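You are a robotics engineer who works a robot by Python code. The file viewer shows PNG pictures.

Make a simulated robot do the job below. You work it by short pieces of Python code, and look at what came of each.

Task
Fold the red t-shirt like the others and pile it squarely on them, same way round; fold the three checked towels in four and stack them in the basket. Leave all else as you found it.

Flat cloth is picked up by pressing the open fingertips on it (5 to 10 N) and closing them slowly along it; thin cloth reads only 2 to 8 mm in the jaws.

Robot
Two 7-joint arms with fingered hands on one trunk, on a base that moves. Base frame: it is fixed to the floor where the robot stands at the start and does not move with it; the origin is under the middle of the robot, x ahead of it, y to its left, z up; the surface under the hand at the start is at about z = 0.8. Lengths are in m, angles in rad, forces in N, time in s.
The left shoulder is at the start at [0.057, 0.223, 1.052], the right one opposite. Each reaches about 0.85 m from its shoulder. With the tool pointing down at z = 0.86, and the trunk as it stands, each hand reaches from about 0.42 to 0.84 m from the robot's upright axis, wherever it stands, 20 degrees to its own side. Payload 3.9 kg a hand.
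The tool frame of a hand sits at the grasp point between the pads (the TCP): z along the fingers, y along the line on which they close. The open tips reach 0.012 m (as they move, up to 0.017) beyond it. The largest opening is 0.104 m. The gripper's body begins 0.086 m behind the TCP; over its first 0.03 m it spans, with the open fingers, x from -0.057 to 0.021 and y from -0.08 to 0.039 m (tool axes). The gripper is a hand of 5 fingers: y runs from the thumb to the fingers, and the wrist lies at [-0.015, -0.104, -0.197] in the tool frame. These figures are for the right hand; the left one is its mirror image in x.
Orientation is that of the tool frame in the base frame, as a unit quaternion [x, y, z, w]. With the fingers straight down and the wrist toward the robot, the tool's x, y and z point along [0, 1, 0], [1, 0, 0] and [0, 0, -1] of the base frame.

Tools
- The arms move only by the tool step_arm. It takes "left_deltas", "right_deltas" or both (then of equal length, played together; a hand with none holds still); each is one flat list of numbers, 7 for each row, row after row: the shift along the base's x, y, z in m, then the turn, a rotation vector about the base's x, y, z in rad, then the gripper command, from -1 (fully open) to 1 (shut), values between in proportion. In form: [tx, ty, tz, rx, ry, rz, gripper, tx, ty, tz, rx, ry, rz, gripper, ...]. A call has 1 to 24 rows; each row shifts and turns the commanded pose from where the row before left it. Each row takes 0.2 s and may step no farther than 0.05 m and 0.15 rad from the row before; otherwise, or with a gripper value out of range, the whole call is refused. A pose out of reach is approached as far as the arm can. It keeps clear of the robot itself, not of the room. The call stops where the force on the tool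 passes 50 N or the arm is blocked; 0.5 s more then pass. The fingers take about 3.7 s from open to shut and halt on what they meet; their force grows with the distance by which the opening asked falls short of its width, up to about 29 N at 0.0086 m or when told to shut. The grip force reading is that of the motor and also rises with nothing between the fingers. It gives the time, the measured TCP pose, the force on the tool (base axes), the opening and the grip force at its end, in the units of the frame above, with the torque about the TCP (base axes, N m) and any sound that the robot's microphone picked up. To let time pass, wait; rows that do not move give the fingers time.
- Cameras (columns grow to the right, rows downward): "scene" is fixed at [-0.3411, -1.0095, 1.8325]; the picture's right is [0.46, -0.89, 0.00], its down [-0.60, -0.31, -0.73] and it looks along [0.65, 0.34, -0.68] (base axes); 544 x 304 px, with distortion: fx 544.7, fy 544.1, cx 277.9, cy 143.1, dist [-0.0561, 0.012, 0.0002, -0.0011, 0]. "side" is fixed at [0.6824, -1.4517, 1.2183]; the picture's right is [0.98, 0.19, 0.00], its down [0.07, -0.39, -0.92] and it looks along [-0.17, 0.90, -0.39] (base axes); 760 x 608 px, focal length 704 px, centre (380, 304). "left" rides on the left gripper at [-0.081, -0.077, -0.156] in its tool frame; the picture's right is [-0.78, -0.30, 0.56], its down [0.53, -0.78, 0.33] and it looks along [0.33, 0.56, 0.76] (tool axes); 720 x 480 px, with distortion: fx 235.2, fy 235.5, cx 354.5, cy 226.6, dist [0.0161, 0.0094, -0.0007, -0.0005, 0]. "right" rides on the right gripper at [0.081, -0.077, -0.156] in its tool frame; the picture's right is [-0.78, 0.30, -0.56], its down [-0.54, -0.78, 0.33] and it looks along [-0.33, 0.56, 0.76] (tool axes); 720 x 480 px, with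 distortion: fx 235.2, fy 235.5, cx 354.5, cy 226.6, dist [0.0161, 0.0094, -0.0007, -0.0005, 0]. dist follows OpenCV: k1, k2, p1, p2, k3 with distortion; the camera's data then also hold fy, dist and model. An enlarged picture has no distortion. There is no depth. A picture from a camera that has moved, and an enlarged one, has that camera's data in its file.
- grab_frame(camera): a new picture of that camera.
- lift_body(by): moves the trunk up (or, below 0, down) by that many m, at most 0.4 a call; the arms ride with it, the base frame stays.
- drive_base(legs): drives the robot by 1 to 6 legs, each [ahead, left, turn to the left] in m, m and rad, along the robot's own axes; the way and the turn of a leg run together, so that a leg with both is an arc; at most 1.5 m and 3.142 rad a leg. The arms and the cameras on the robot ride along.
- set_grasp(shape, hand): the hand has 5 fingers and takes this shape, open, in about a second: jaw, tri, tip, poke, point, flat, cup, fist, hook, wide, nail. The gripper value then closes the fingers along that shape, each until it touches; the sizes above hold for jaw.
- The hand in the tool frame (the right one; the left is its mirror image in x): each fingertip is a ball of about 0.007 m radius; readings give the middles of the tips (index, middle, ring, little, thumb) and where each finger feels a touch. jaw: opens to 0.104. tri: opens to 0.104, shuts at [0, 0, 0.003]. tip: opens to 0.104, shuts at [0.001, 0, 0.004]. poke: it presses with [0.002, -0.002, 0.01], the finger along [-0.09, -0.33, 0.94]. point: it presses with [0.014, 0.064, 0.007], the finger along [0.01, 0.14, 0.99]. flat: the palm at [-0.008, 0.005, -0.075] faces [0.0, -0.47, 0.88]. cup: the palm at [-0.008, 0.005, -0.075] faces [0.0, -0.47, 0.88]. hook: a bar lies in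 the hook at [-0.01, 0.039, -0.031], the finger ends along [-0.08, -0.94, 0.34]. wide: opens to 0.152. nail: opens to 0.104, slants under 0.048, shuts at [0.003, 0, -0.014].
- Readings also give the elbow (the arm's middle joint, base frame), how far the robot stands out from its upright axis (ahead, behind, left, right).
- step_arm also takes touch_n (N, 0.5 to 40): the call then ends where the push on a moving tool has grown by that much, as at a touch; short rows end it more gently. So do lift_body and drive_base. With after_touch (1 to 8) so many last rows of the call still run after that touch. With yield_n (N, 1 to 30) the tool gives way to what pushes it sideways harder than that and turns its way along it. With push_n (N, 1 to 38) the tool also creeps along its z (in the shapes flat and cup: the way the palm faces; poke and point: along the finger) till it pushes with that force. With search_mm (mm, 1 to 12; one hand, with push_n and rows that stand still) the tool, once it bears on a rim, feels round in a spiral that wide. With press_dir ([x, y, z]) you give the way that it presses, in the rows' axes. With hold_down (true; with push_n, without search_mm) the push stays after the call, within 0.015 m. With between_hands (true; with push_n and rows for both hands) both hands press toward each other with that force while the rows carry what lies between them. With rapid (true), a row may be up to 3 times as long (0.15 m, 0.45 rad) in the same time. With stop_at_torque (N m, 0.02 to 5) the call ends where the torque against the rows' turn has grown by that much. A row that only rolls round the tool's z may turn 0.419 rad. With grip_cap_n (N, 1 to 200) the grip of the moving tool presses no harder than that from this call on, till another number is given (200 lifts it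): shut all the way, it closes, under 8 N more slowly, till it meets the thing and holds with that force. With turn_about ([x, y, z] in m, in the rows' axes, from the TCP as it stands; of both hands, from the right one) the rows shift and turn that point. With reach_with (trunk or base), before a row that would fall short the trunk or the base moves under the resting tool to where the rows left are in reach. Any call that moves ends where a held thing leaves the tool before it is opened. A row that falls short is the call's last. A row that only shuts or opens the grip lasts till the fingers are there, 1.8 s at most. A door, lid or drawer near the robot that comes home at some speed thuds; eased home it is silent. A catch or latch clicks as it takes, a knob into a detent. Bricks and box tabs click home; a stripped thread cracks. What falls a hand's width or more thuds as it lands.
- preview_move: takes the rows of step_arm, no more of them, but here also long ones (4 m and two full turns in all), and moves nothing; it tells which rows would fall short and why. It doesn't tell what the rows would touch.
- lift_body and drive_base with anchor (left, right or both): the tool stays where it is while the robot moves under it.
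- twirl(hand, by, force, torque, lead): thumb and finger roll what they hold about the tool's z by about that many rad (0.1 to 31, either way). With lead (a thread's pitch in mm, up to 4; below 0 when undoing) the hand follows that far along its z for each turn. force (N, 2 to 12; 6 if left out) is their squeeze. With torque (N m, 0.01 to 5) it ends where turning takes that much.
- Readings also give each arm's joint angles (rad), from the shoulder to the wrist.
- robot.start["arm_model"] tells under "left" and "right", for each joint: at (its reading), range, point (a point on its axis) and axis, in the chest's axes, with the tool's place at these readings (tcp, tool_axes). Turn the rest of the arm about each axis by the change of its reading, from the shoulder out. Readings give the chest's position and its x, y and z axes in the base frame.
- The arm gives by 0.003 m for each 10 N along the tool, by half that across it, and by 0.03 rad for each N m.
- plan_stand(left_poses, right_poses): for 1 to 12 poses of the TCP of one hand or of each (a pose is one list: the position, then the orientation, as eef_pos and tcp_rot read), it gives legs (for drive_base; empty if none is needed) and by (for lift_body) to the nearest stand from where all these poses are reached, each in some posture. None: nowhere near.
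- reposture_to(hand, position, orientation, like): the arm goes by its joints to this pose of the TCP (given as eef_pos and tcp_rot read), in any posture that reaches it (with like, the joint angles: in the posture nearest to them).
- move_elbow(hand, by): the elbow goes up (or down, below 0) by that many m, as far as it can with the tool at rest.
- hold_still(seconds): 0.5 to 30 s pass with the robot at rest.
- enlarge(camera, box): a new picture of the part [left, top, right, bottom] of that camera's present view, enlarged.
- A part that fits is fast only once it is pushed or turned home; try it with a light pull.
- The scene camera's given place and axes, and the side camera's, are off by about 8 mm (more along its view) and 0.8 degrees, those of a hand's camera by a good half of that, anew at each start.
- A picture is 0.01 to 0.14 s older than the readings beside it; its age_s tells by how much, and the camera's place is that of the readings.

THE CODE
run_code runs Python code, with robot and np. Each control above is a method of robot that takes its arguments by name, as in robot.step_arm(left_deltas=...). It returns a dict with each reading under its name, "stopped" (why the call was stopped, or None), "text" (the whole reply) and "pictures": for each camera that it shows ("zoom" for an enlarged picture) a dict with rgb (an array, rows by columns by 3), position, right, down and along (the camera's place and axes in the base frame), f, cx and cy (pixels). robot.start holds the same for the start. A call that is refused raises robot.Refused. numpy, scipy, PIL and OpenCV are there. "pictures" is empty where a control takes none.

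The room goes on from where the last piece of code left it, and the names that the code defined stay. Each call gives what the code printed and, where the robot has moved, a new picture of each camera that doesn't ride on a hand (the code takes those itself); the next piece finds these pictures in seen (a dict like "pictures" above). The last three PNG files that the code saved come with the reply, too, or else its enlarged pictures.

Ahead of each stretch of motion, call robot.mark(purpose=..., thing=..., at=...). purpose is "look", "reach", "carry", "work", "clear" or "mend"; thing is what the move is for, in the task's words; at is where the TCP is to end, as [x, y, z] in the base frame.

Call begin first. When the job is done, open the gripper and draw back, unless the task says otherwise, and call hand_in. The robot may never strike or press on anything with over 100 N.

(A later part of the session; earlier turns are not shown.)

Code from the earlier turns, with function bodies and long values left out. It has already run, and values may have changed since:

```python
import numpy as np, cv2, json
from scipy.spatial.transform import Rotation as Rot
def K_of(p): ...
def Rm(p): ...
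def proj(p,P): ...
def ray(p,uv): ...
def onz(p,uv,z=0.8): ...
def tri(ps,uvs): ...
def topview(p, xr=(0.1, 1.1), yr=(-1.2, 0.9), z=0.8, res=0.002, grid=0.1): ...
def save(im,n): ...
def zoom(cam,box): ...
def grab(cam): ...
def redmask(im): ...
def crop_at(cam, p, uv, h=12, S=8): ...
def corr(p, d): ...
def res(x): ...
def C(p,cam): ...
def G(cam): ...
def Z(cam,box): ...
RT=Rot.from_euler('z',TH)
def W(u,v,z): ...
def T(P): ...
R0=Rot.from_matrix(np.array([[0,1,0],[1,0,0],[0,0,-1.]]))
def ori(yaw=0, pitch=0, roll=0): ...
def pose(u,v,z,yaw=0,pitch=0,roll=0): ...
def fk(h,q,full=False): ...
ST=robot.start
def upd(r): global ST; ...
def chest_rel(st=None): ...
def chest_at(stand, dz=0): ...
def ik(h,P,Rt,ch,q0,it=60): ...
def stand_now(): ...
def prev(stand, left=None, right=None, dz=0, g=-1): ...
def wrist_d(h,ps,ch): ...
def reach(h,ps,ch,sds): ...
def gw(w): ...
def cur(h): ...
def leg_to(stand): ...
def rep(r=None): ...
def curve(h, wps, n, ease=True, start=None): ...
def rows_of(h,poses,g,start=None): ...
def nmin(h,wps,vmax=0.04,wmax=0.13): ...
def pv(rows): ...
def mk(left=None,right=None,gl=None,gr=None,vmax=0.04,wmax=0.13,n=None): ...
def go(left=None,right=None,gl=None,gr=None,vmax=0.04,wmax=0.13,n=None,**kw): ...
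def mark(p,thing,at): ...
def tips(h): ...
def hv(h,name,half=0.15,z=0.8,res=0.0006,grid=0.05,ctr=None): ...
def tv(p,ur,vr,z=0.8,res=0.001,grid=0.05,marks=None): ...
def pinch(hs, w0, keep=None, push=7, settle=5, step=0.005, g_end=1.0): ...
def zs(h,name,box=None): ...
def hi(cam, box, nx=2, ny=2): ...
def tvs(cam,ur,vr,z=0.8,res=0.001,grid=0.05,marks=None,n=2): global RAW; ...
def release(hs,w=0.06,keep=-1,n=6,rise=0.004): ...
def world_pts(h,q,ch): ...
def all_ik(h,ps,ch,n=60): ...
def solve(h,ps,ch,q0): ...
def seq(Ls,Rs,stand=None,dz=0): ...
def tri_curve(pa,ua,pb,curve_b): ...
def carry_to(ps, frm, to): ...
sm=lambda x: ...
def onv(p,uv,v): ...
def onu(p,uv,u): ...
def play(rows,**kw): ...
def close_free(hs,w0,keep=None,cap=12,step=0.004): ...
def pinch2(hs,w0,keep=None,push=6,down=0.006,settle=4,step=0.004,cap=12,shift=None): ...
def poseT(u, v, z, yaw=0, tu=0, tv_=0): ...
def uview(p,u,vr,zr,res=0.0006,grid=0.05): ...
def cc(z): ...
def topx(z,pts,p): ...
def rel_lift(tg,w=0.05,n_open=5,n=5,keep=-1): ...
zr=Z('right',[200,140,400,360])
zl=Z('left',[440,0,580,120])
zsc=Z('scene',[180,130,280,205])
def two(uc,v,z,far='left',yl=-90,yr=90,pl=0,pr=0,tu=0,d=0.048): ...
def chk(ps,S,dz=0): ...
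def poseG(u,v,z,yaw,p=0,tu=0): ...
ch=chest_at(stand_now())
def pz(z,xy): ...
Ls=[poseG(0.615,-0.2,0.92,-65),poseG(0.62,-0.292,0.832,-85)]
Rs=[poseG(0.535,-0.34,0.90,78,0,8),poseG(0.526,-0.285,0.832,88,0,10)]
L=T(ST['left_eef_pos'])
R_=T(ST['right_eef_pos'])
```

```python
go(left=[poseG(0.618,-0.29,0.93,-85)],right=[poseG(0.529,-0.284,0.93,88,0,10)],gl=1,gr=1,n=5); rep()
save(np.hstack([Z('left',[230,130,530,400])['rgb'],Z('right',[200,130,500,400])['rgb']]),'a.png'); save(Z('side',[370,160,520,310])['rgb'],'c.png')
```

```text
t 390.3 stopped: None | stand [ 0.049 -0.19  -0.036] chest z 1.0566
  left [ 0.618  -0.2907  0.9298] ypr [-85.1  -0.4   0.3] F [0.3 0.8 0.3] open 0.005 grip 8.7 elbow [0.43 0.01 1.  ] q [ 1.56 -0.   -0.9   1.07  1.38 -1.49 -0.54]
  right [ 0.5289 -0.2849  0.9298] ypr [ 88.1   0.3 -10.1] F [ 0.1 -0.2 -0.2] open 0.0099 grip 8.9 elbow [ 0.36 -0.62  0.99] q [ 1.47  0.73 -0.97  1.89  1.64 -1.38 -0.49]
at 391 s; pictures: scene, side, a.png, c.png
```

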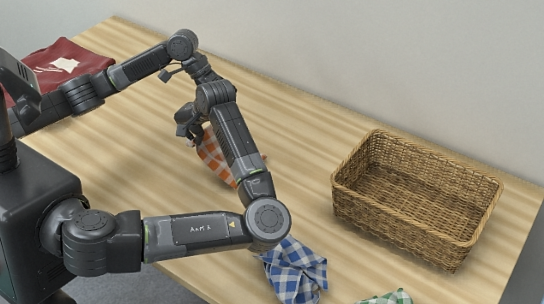

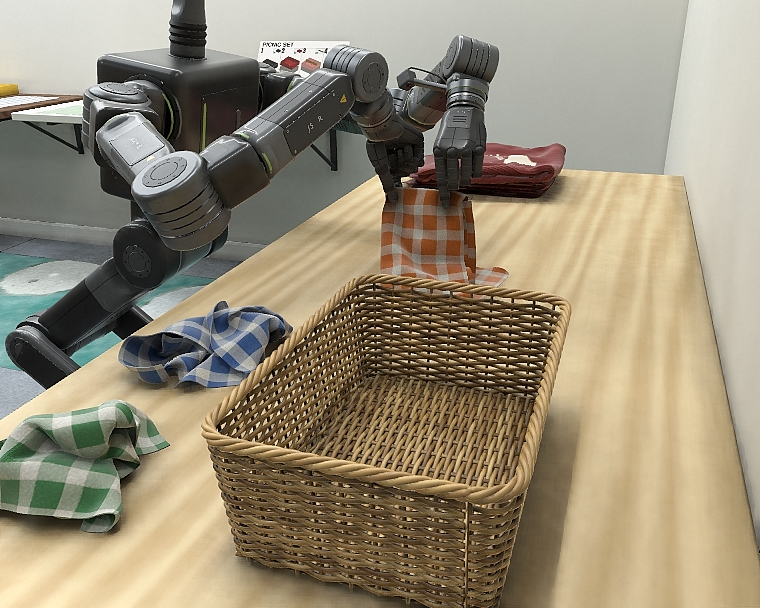

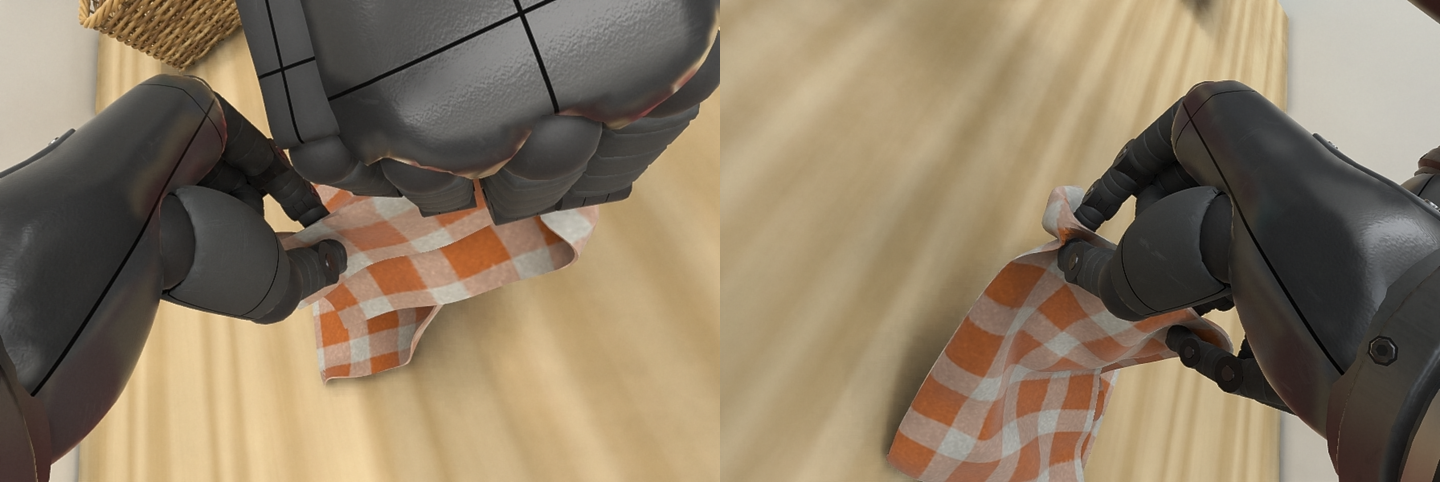

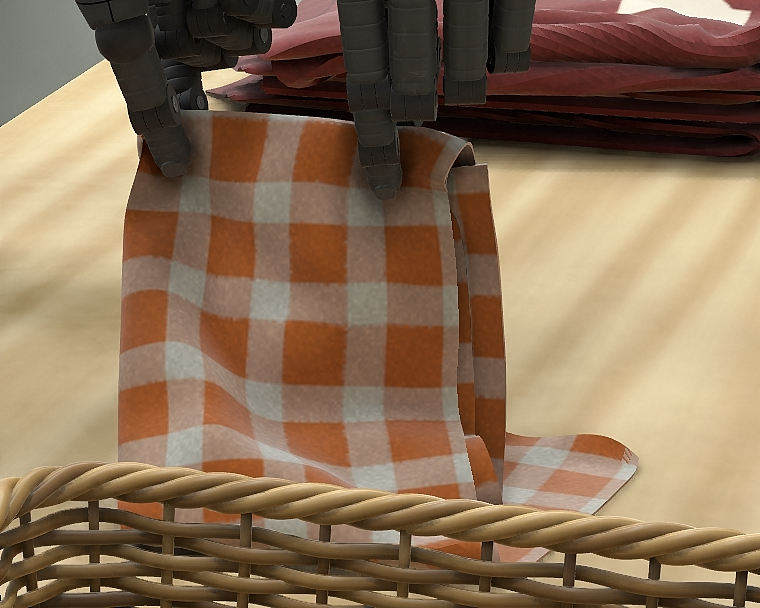

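```python
print(ST['left_fingertips'])
mark('mend','orange checked towel',poseG(0.535,-0.245,0.82,88))
go(left=[poseG(0.62,-0.27,0.88,-85),poseG(0.626,-0.25,0.821,-85)],right=[poseG(0.531,-0.265,0.88,88,0,10),poseG(0.537,-0.245,0.821,88,0,10)],gl=1,gr=1,vmax=0.03); rep()
rel_lift({'left':[poseG(0.626,-0.21,0.845,-85)],'right':[poseG(0.537,-0.21,0.845,88,0,10)]},keep={'left':1,'right':-1},w=0.045,n=3)
hv('left','a.png',half=0.1,res=0.0004,z=0.808,grid=0.02,ctr=(0.6,-0.23)); hv('right','b.png',half=0.1,res=0.0004,z=0.808,grid=0.02,ctr=(0.6,-0.25)); save(Z('side',[370,200,520,310])['rgb'],'c.png')
```

```text
[[-0.0018, 0.0079, 0.0037], [0.008, -0.0017, -0.0587], [0.0255, -0.0046, -0.0647], [0.0372, -0.0055, -0.0698], [-0.0016, -0.0079, 0.0017]]
t 392.5 stopped: None | stand [ 0.049 -0.19  -0.036] chest z 1.0564
  left [ 0.6254 -0.2494  0.8204] ypr [-84.6  -0.1  -0.1] F [0.7 0.8 2.1] open 0.005 grip 8.4 elbow [0.41 0.05 0.94] q [ 1.35  0.12 -0.95  1.15  1.35 -1.36 -0.65]
  right [ 0.5372 -0.2439  0.8208] ypr [ 88.1   0.2 -10.1] F [ 0.1 -0.1 -0.1] open 0.0099 grip 8.9 elbow [ 0.36 -0.6   0.94] q [ 1.3   0.65 -1.1   1.86  1.43 -1.19 -0.52]
t 395.4 stopped: None | stand [ 0.049 -0.19  -0.036] chest z 1.0564
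  left [ 0.6267 -0.2102  0.8454] ypr [-85.1  -0.1  -0.1] F [0.  1.1 0.4] open 0.0422 grip 0.0 elbow [0.41 0.08 0.95] q [ 1.37  0.2  -0.91  1.21  1.4  -1.44 -0.66]
  right [ 0.5369 -0.2103  0.8458] ypr [ 88.1   0.2 -10.1] F [ 0.2  0.  -0.2] open 0.0416 grip 0.0 elbow [ 0.38 -0.57  0.95] q [ 1.36  0.56 -1.1   1.84  1.41 -1.23 -0.43]
at 395 s; pictures: scene, side, a.png, b.png, c.png
```

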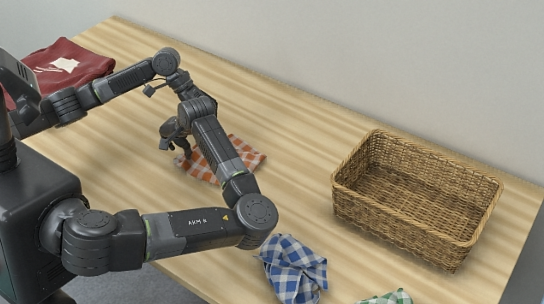

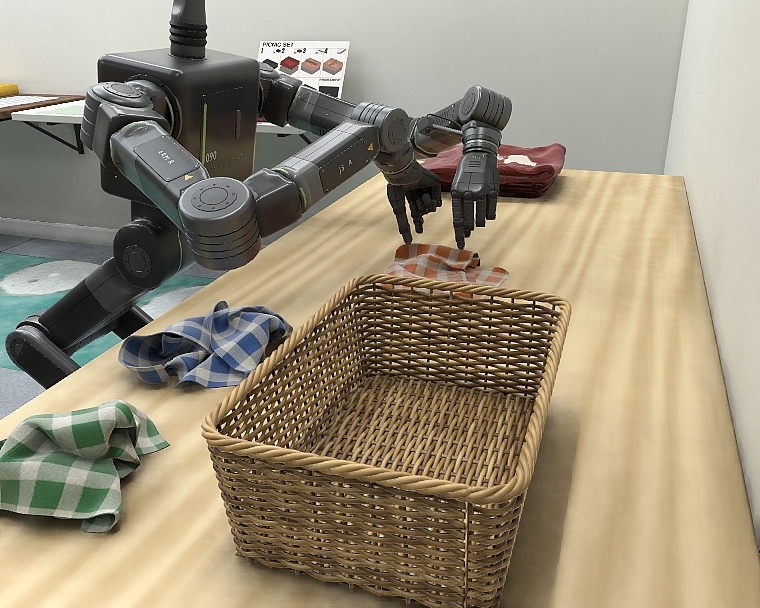

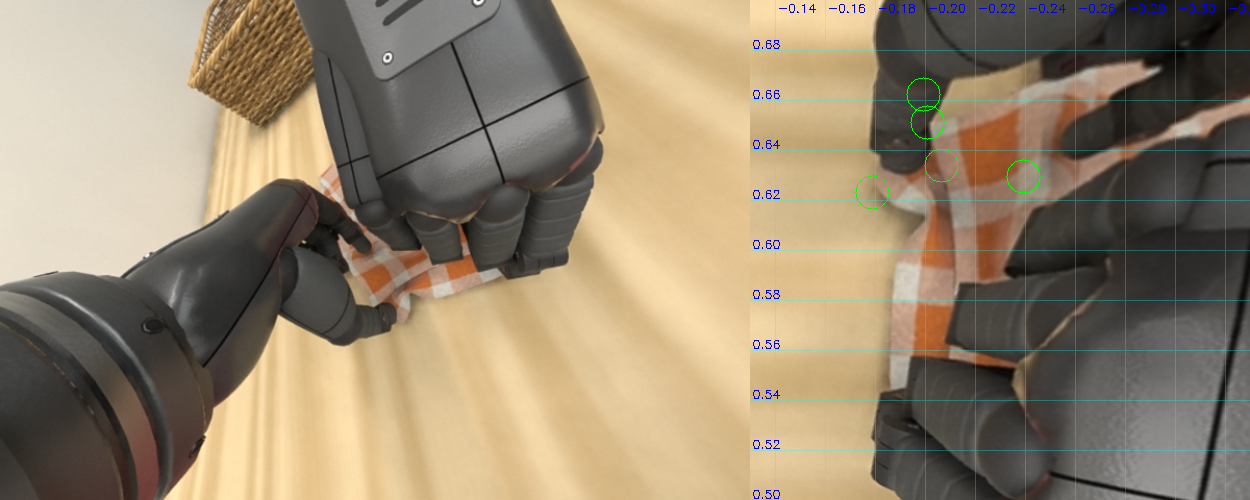

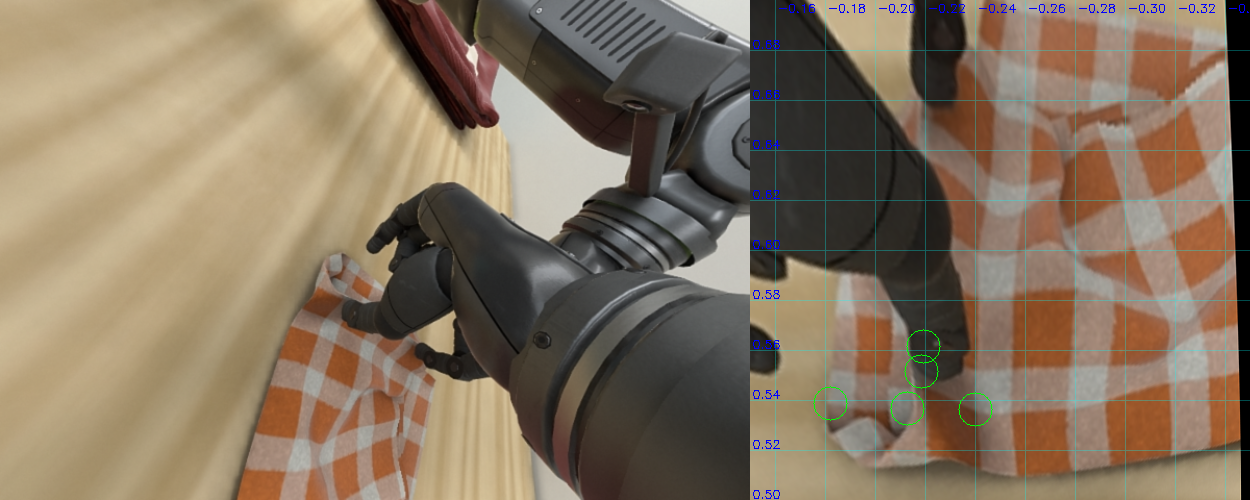

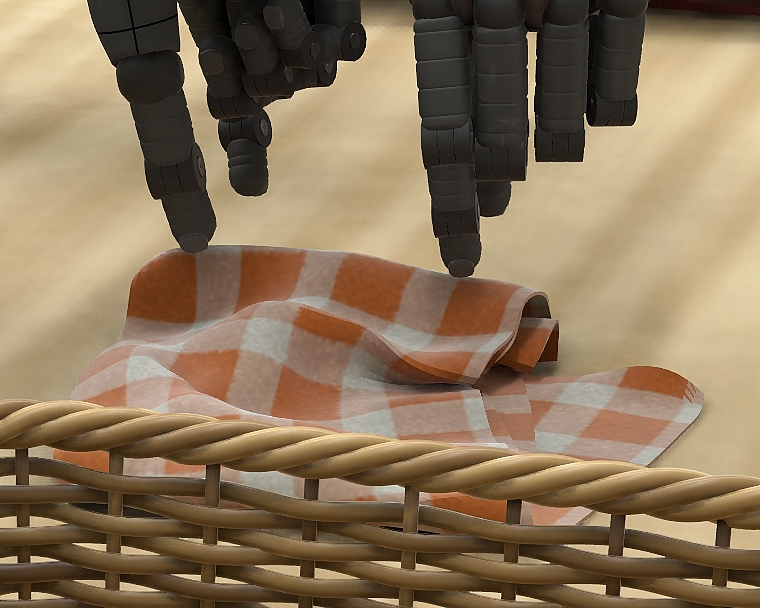

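```python
zl=Z('left',[290,200,470,350]); zr=Z('right',[280,220,460,440]); zsd=Z('side',[430,235,520,300]); zsc=Z('scene',[170,120,280,200])
save(np.hstack([zl['rgb'],zr['rgb']]),'a.png'); save(zsd['rgb'],'b.png'); save(cv2.resize(zsc['rgb'],None,fx=2,fy=2),'c.png')
```

```text
at 395 s; pictures: a.png, b.png, c.png
```

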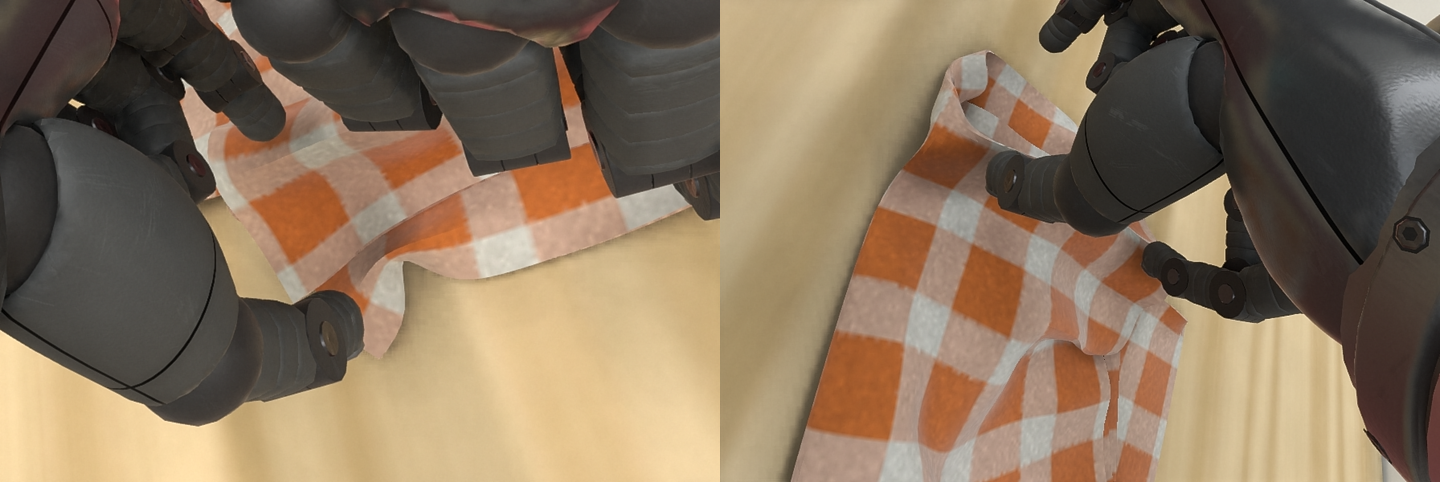

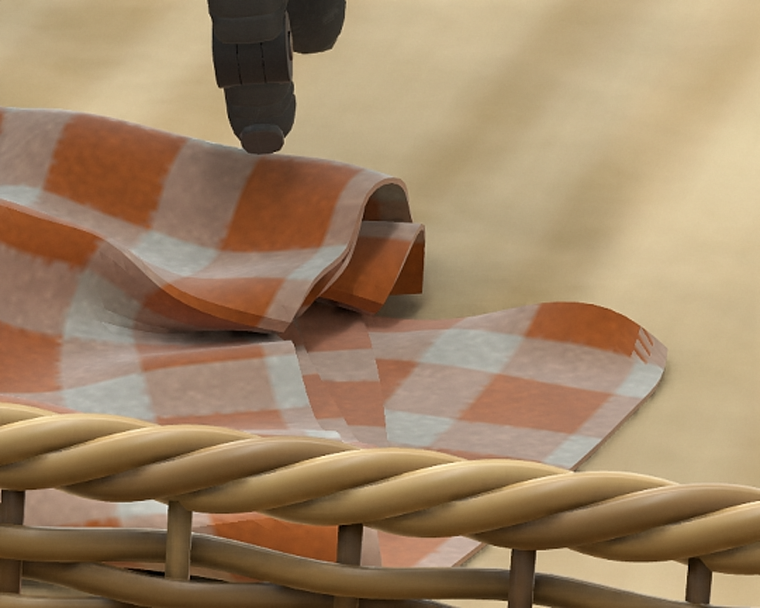

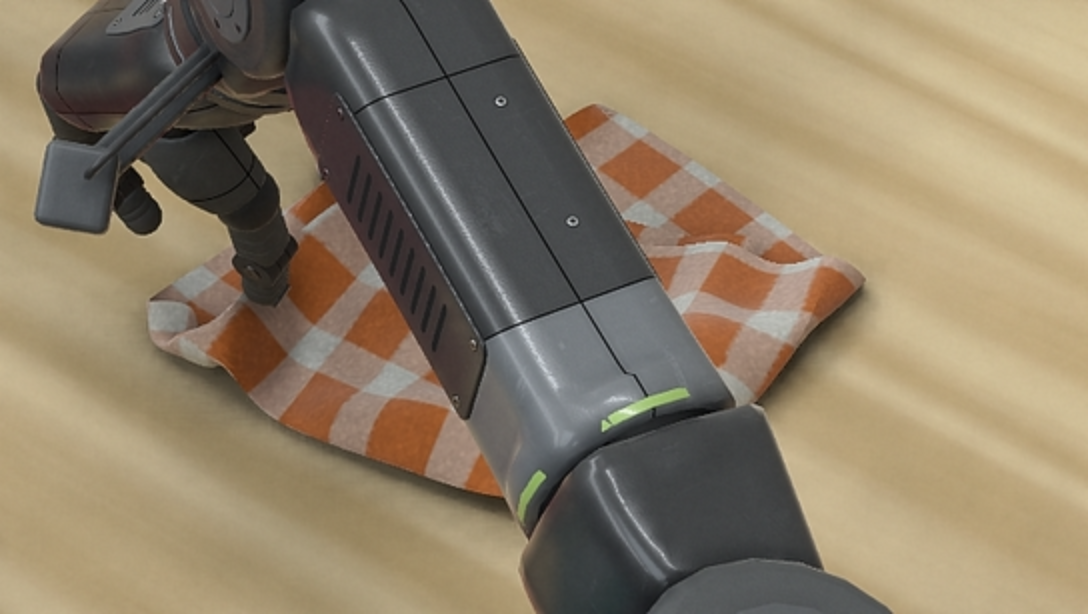

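```python
for nm,px in dict(tip=(378,358),flat=(500,255),edge=(480,278),edge2=(620,232),topedge=(430,205),topedge2=(350,265),topcorner=(290,300)).items():
    print(nm,np.round(T(onz(zl,np.array([px],float),0.803 if 'top' not in nm else 0.812)[0]),4))
save(tv(zl,(0.55,0.69),(-0.26,-0.14),0.803,0.0002,0.01),'a.png')
```

```text
tip [ 0.6311 -0.1801  0.803 ]
flat [ 0.5896 -0.193   0.803 ]
edge [ 0.5967 -0.1896  0.803 ]
edge2 [ 0.5606 -0.1872  0.803 ]
topedge [ 0.5997 -0.2097  0.812 ]
topedge2 [ 0.6271 -0.2037  0.812 ]
topcorner [ 0.6482 -0.2015  0.812 ]
at 395 s; pictures: a.png
```

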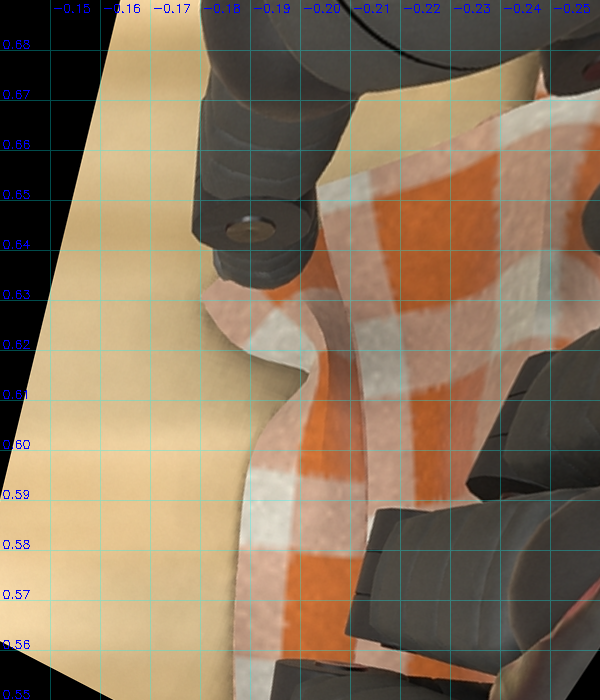

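```python
print(seq([pose(0.6155,-0.191,0.82,9),pose(0.6,-0.16,1.05,0,20),pose(0.60,-0.14,1.30,-10,45)],[pose(0.52,-0.40,0.93,40,0,10)]*3))
tg=pose(0.6155,-0.191,0.824,9)
mark('mend','orange checked towel',tg)
go(left=[pose(0.625,-0.2,0.865,-65),pose(0.62,-0.19,0.86,-15),tg],right=[poseG(0.52,-0.29,0.88,75,0,8),pose(0.51,-0.37,0.92,50,0,5),pose(0.52,-0.42,0.94,30,0,15)],gl=gw(0.026),gr=gw(0.05),vmax=0.04); rep()
z=Z('left',[280,170,460,350]); im=tv(z,(0.56,0.68),(-0.25,-0.13),0.804,0.00025,0.02,marks=tips('left')[[0,4]])
save(np.hstack([z['rgb'][:480],im[:480]]),'a.png'); save(Z('scene',[150,110,280,205])['rgb'],'b.png')
```

```text
[]
t 399.2 stopped: None | stand [ 0.049 -0.19  -0.036] chest z 1.0565
  left [ 0.6157 -0.1909  0.8233] ypr [8.9 0.1 0.1] F [-0.   0.9  0.2] open 0.0261 grip 0.0 elbow [0.41 0.08 0.92] q [ 1.31  0.19 -1.12  1.64  0.49 -1.77  1.24]
  right [ 0.5202 -0.4214  0.9394] ypr [29.7  0.4 15.3] F [-0.1 -0.   0.1] open 0.0485 grip 0.0 elbow [ 0.25 -0.71  1.01] q [ 1.35  1.17 -0.83  1.99  1.63 -1.28  0.35]
at 399 s; pictures: scene, side, a.png, b.png
```

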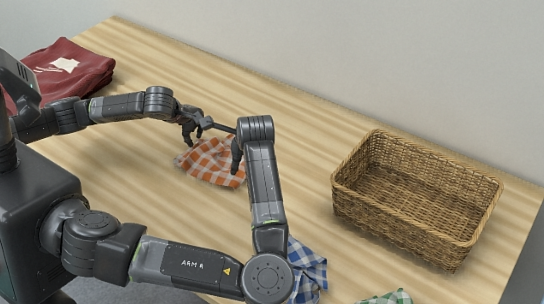

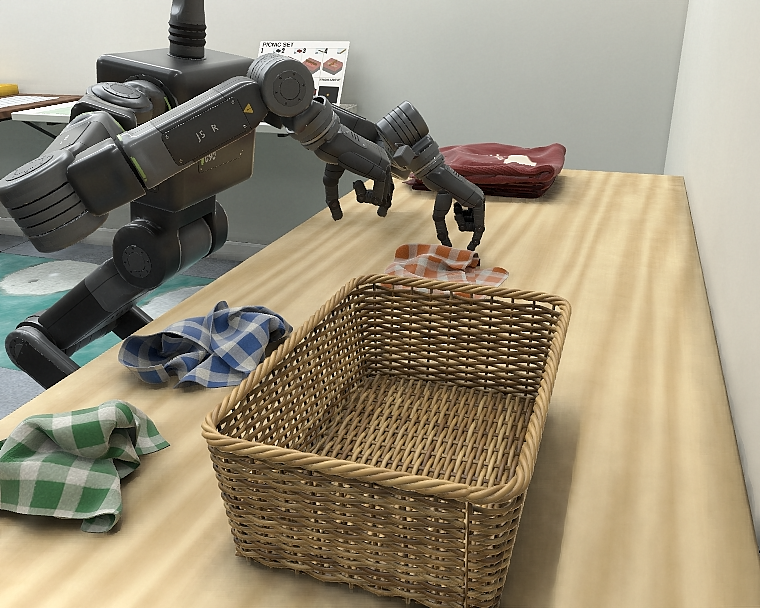

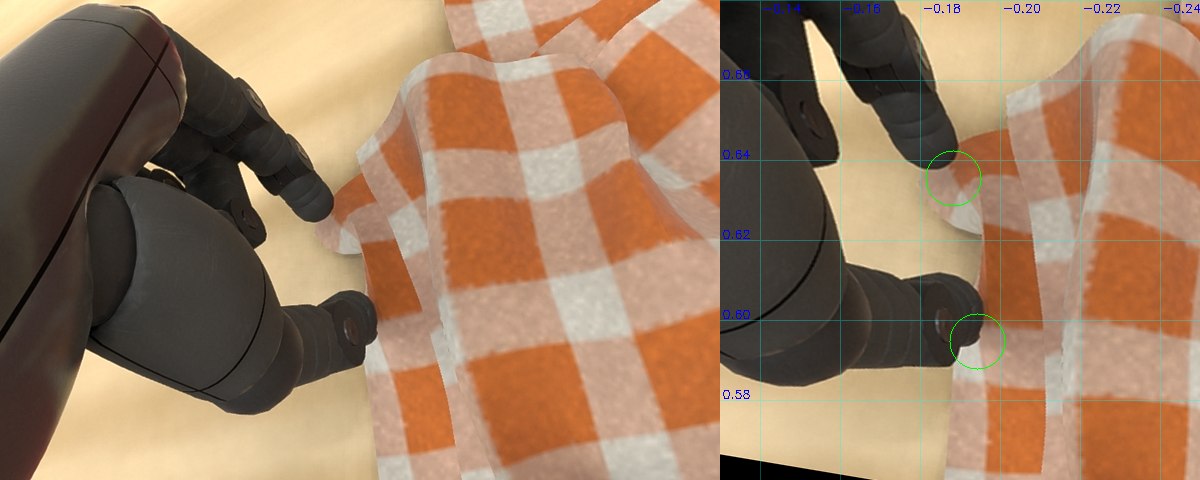

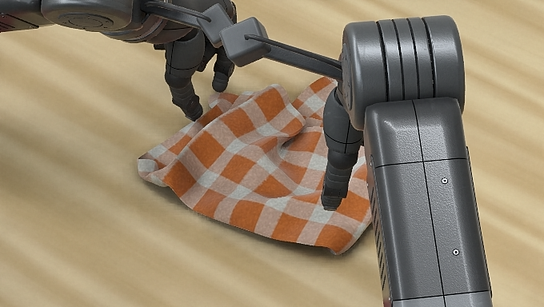

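```python
pinch2(['left'],{'left':0.026},{'left':0},push=5,down=0.007,cap=10,step=0.004,shift={'left':(0.002,-0.005)})
L=T(ST['left_eef_pos'])
go(left=[pose(L[0],L[1]+0.012,0.86,9)],gl=1,n=5); rep()
save(Z('left',[280,150,500,370])['rgb'],'a.png'); save(Z('side',[370,180,520,310])['rgb'],'b.png')
```

```text
t 400.9 stopped: None | stand [ 0.049 -0.19  -0.036] chest z 1.0565
  left [ 0.6179 -0.1965  0.8127] ypr [ 8.7  0.3 -0. ] F [-0.5  1.   4.6] open 0.0271 grip 0.0 elbow [0.4  0.07 0.92] q [ 1.3   0.18 -1.14  1.62  0.47 -1.74  1.24]
  right [ 0.52   -0.4214  0.9392] ypr [29.8  0.4 15.3] F [-0.1 -0.   0. ] open 0.0485 grip 0.0 elbow [ 0.25 -0.71  1.01] q [ 1.35  1.17 -0.83  1.99  1.63 -1.28  0.35]
t 404.4 stopped: None | stand [ 0.049 -0.19  -0.036] chest z 1.0565
  left [ 0.6177 -0.1966  0.8111] ypr [ 8.7  0.3 -0. ] F [-0.3  1.5  5.3] open 0.0109 grip 10.0 elbow [0.4  0.07 0.92] q [ 1.29  0.18 -1.14  1.62  0.47 -1.74  1.24]
  right [ 0.5198 -0.4213  0.9395] ypr [29.8  0.4 15.3] F [0. 0. 0.] open 0.0485 grip 0.0 elbow [ 0.25 -0.71  1.01] q [ 1.35  1.17 -0.83  1.99  1.63 -1.28  0.35]
t 405.8 stopped: None | stand [ 0.049 -0.19  -0.036] chest z 1.056
  left [ 0.6169 -0.1844  0.8581] ypr [9.2 0.1 0.2] F [0.5 0.9 0.3] open 0.0106 grip 9.9 elbow [0.42 0.09 0.96] q [ 1.45  0.23 -1.19  1.65  0.64 -1.78  1.3 ]
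  right [ 0.52   -0.4212  0.9396] ypr [29.8  0.4 15.3] F [-0.   0.1 -0.1] open 0.0485 grip 0.0 elbow [ 0.25 -0.71  1.01] q [ 1.35  1.17 -0.83  1.99  1.64 -1.28  0.35]
at 406 s; pictures: scene, side, a.png, b.png
```

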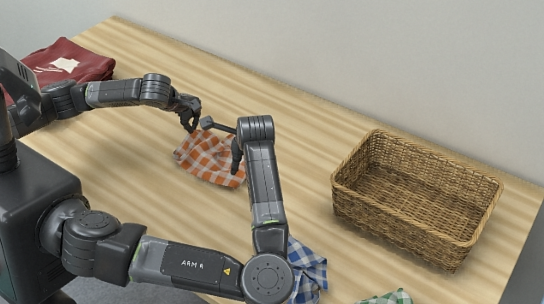

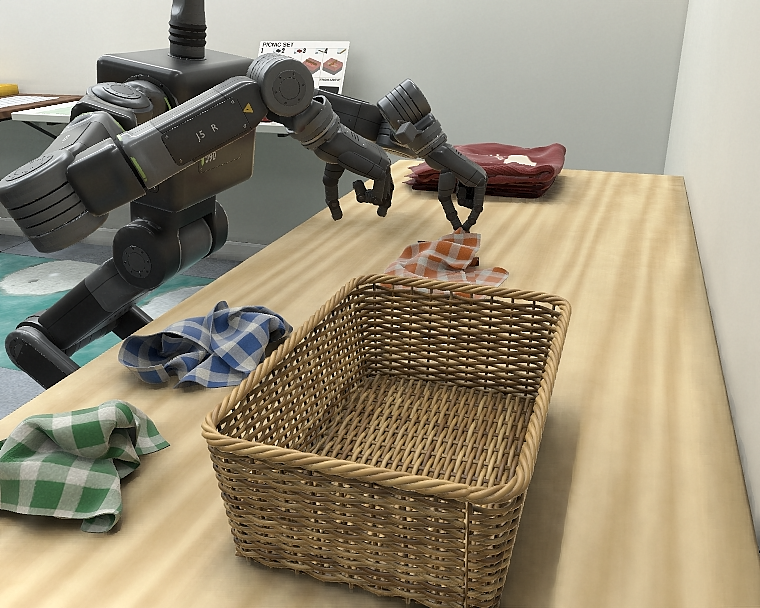

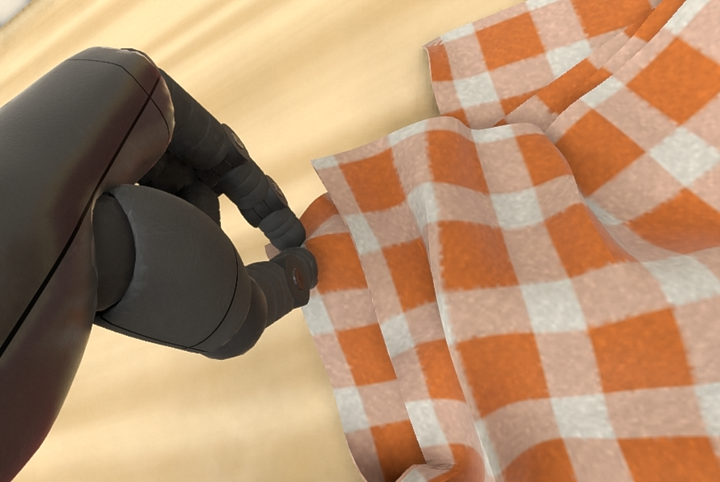

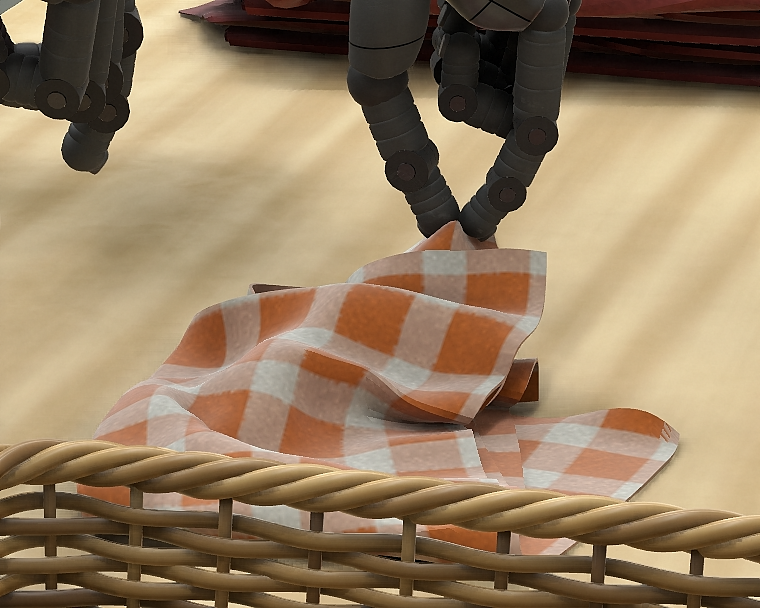

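```python
tg=pose(0.60,-0.15,1.30,-10,40)
mark('mend','orange checked towel',tg)
go(left=[pose(0.61,-0.175,1.05,0,18),tg],gl=1,vmax=0.04); rep()
save(Z('side',[330,0,600,300])['rgb'],'b.png'); save(cv2.resize(Z('scene',[100,0,280,190])['rgb'],None,fx=2,fy=2),'a.png'); save(np.hstack([G('left')['rgb'],G('right')['rgb']]),'c.png')
```

```text
t 409.4 stopped: None | stand [ 0.049 -0.19  -0.036] chest z 1.0572
  left [ 0.6006 -0.1495  1.3   ] ypr [-9.9 39.6 -0. ] F [0.4 1.1 0.1] open 0.0099 grip 10.5 elbow [0.4  0.12 1.17] q [ 2.09  0.31 -0.84  1.63  0.75 -1.67  0.82]
  right [ 0.5199 -0.4212  0.9392] ypr [29.8  0.4 15.3] F [0. 0. 0.] open 0.0485 grip 0.1 elbow [ 0.25 -0.71  1.01] q [ 1.34  1.17 -0.83  1.99  1.63 -1.27  0.34]
at 412 s; pictures: scene, side, b.png, a.png, c.png
```

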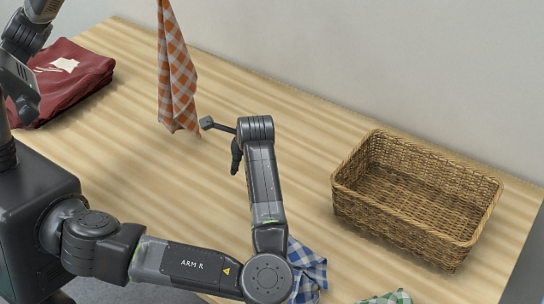

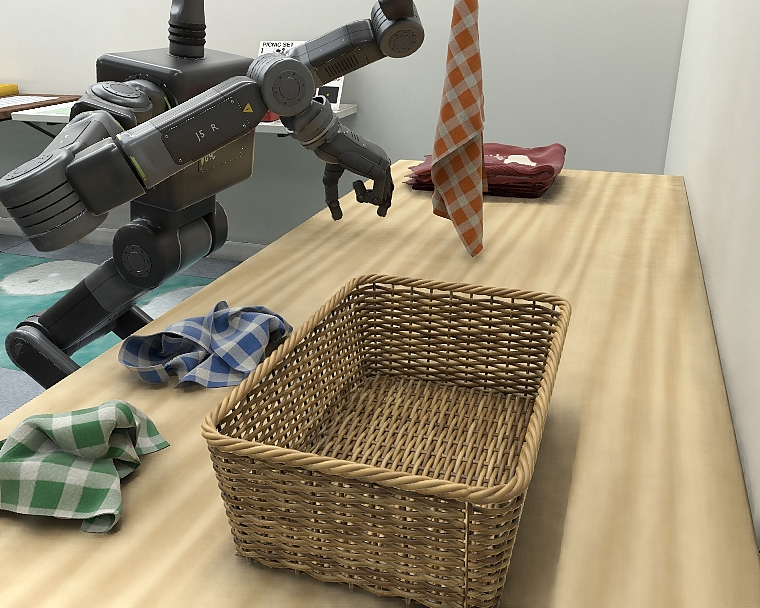

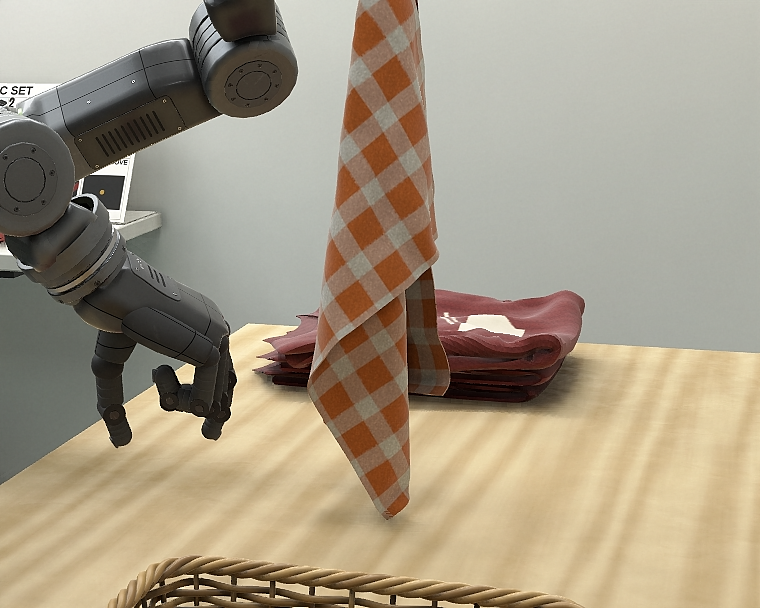

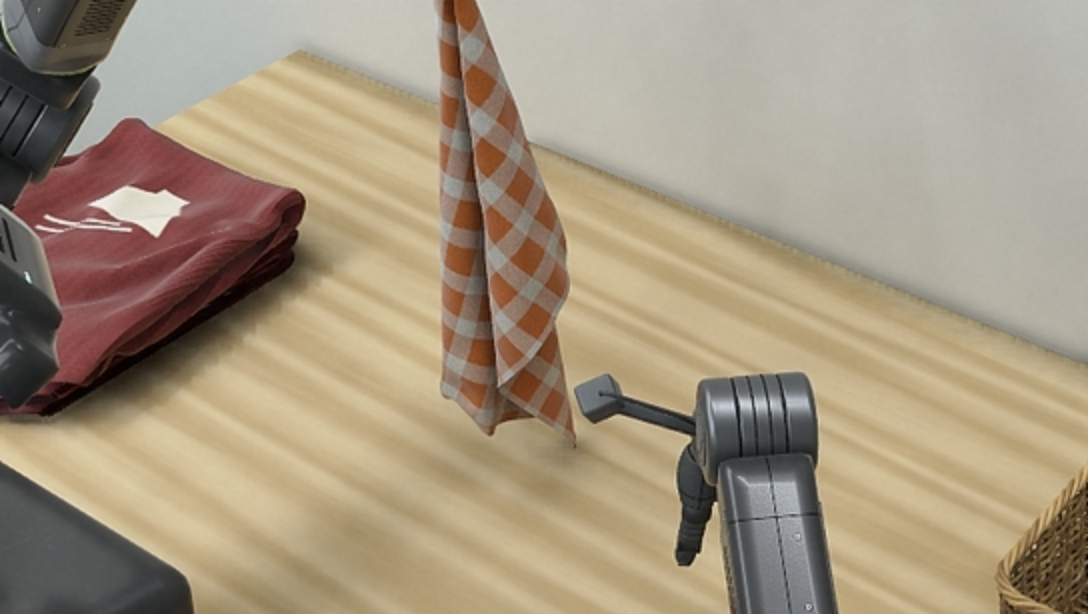

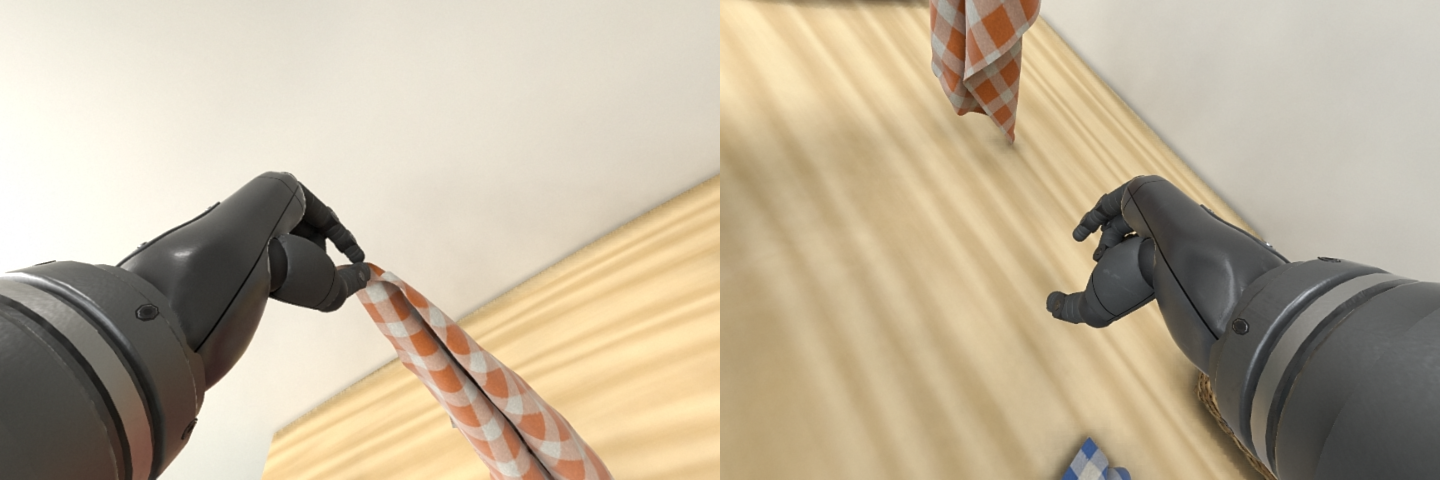

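```python
zr=Z('right',[190,0,350,160]); zsd=Z('side',[410,110,530,270]); zsc=Z('scene',[145,70,215,145]); zl=Z('left',[400,330,640,480])
save(np.hstack([zr['rgb'],zl['rgb']]),'a.png'); save(zsd['rgb'],'b.png'); save(cv2.resize(zsc['rgb'],None,fx=2,fy=2),'c.png')
```

```text
at 414 s; pictures: a.png, b.png, c.png
```

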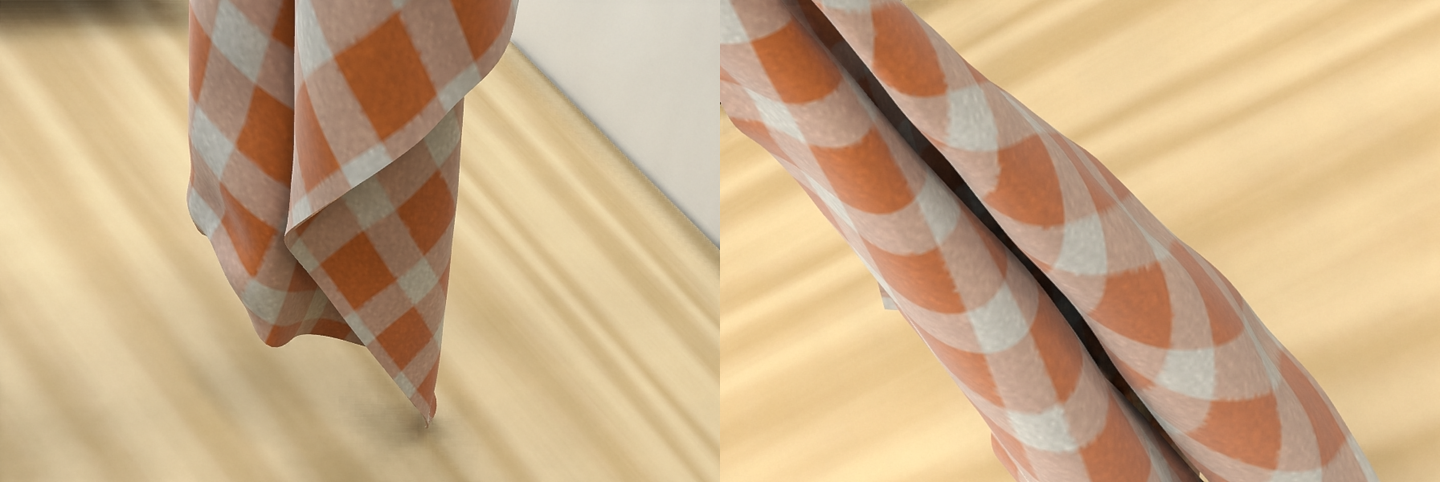

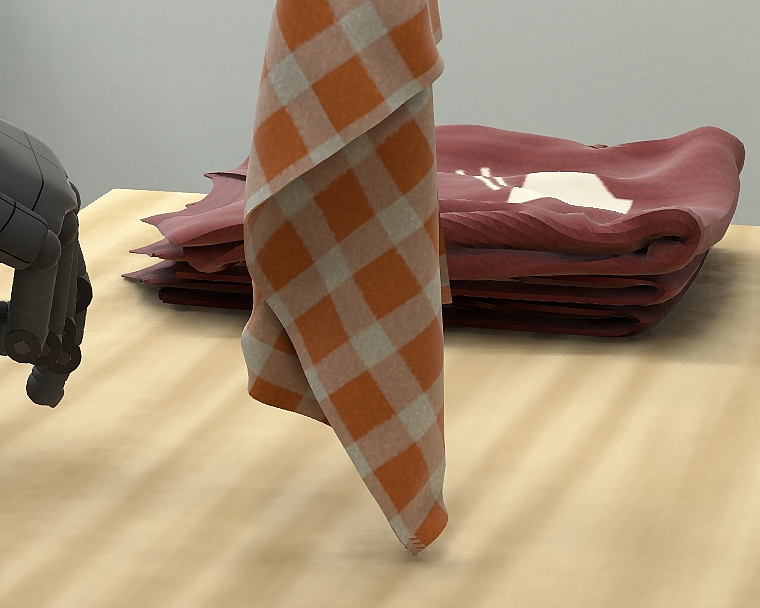

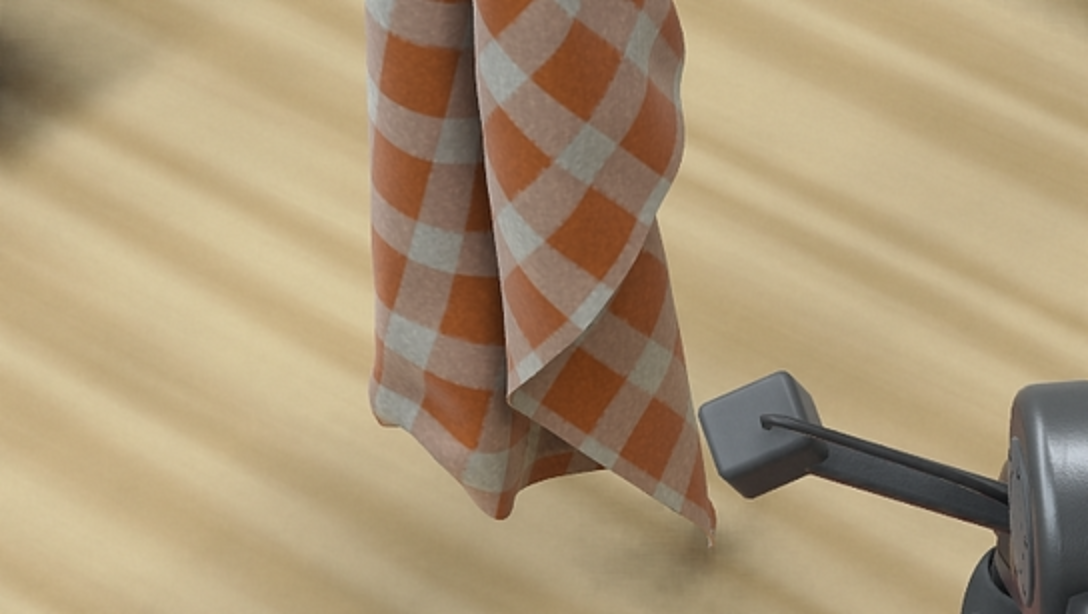

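```python
zr=Z('right',[190,0,350,160]); zsd=Z('side',[410,60,530,270]); zsc=Z('scene',[145,70,215,145]); zl=Z('left',[400,350,600,480])
save(np.hstack([zr['rgb'],zl['rgb']]),'a.png'); save(zsd['rgb'],'b.png'); save(cv2.resize(zsc['rgb'],None,fx=2,fy=2),'c.png')
```

```text
at 414 s; pictures: a.png, b.png, c.png
```

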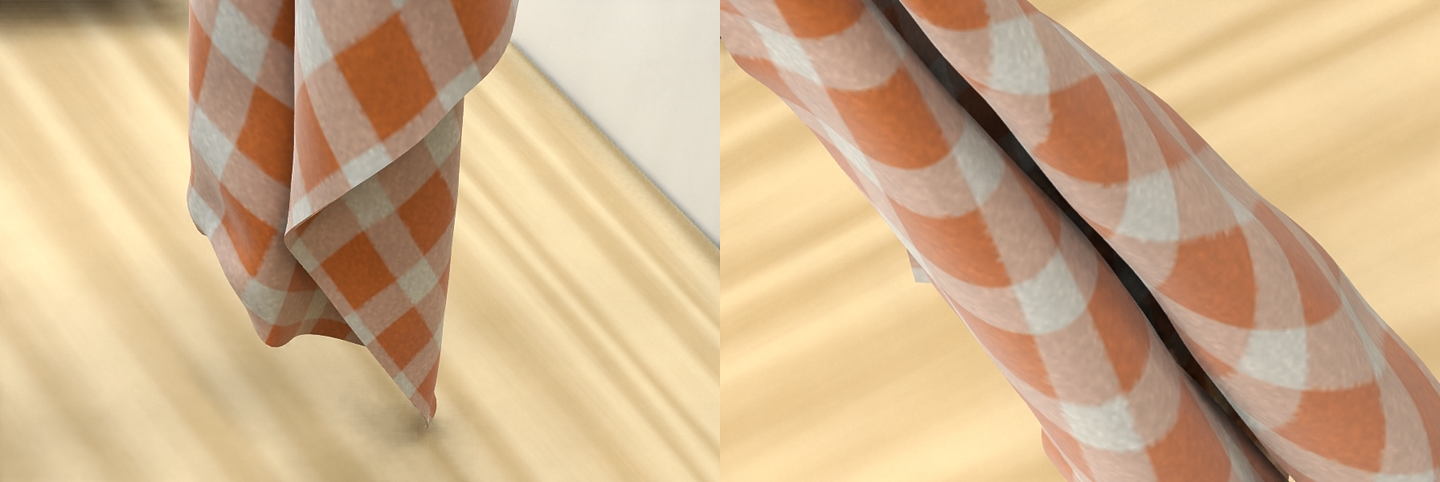

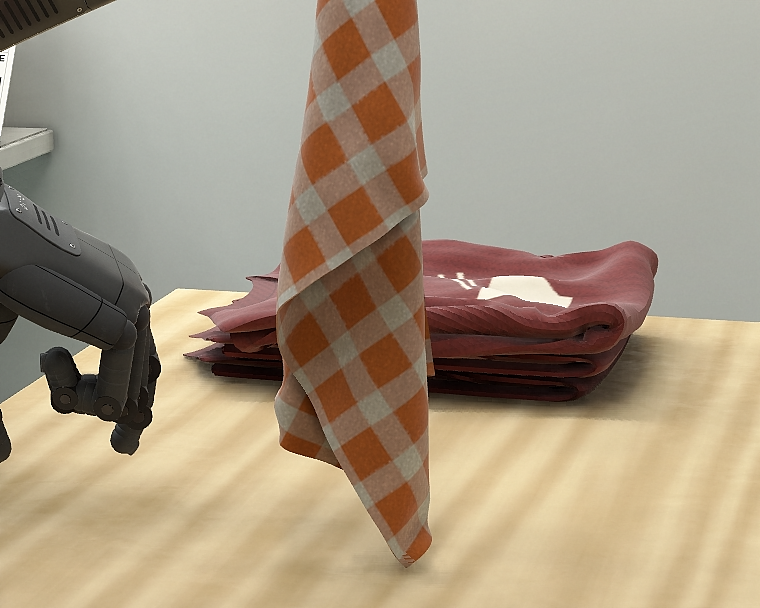

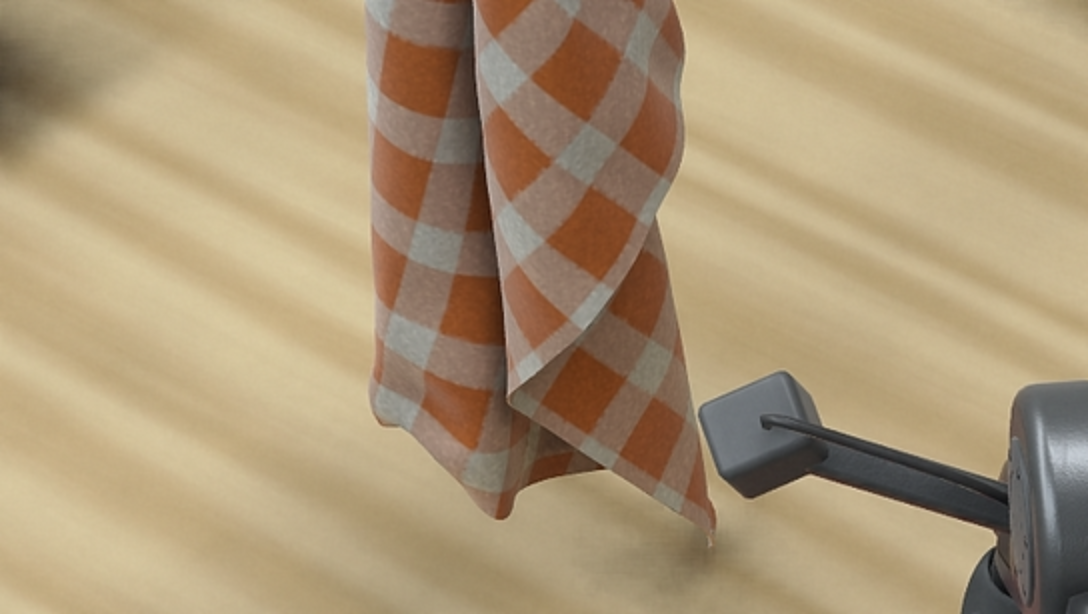

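```python
print(T(onz(zsd,np.array([[434.,375.]]),0.90)[0]),T(onz(zsd,np.array([[434.,375.]]),0.905)[0]),T(onz(zsd,np.array([[434.,375.]]),0.895)[0]))
Ls=[pose(0.57,-0.14,1.30,-60,40),pose(0.54,-0.13,1.30,-110,40)]
Rs=[pose(0.54,-0.36,0.93,25,0,30),pose(0.57,-0.29,0.92,20,0,45)]
print(seq(Ls,Rs))
ch=chest_at(stand_now())
for h,ps in (('left',Ls),('right',Rs)):
    q=np.array(ST[h+'_joint angles'])
    for p in ps:
        q,e=solve(h,p,ch,q); print(h,np.round(q,2),round(e,4))
```

```text
[ 0.64702458 -0.09328961  0.9       ] [ 0.65069671 -0.11315548  0.905     ] [ 0.64335245 -0.07342374  0.895     ]
[]
left [ 1.88  0.42 -0.52  1.45  1.53 -1.34  0.04] 0.0002
left [ 2.06  0.15 -0.39  0.57  2.09 -1.89 -0.75] 0.0001
right [ 1.29  1.04 -0.86  1.91  1.65 -1.16  0.51] 0.0001
right [ 1.22  0.88 -0.88  1.83  1.63 -0.98  0.67] 0.0
at 414 s; pictures: scene, side
```

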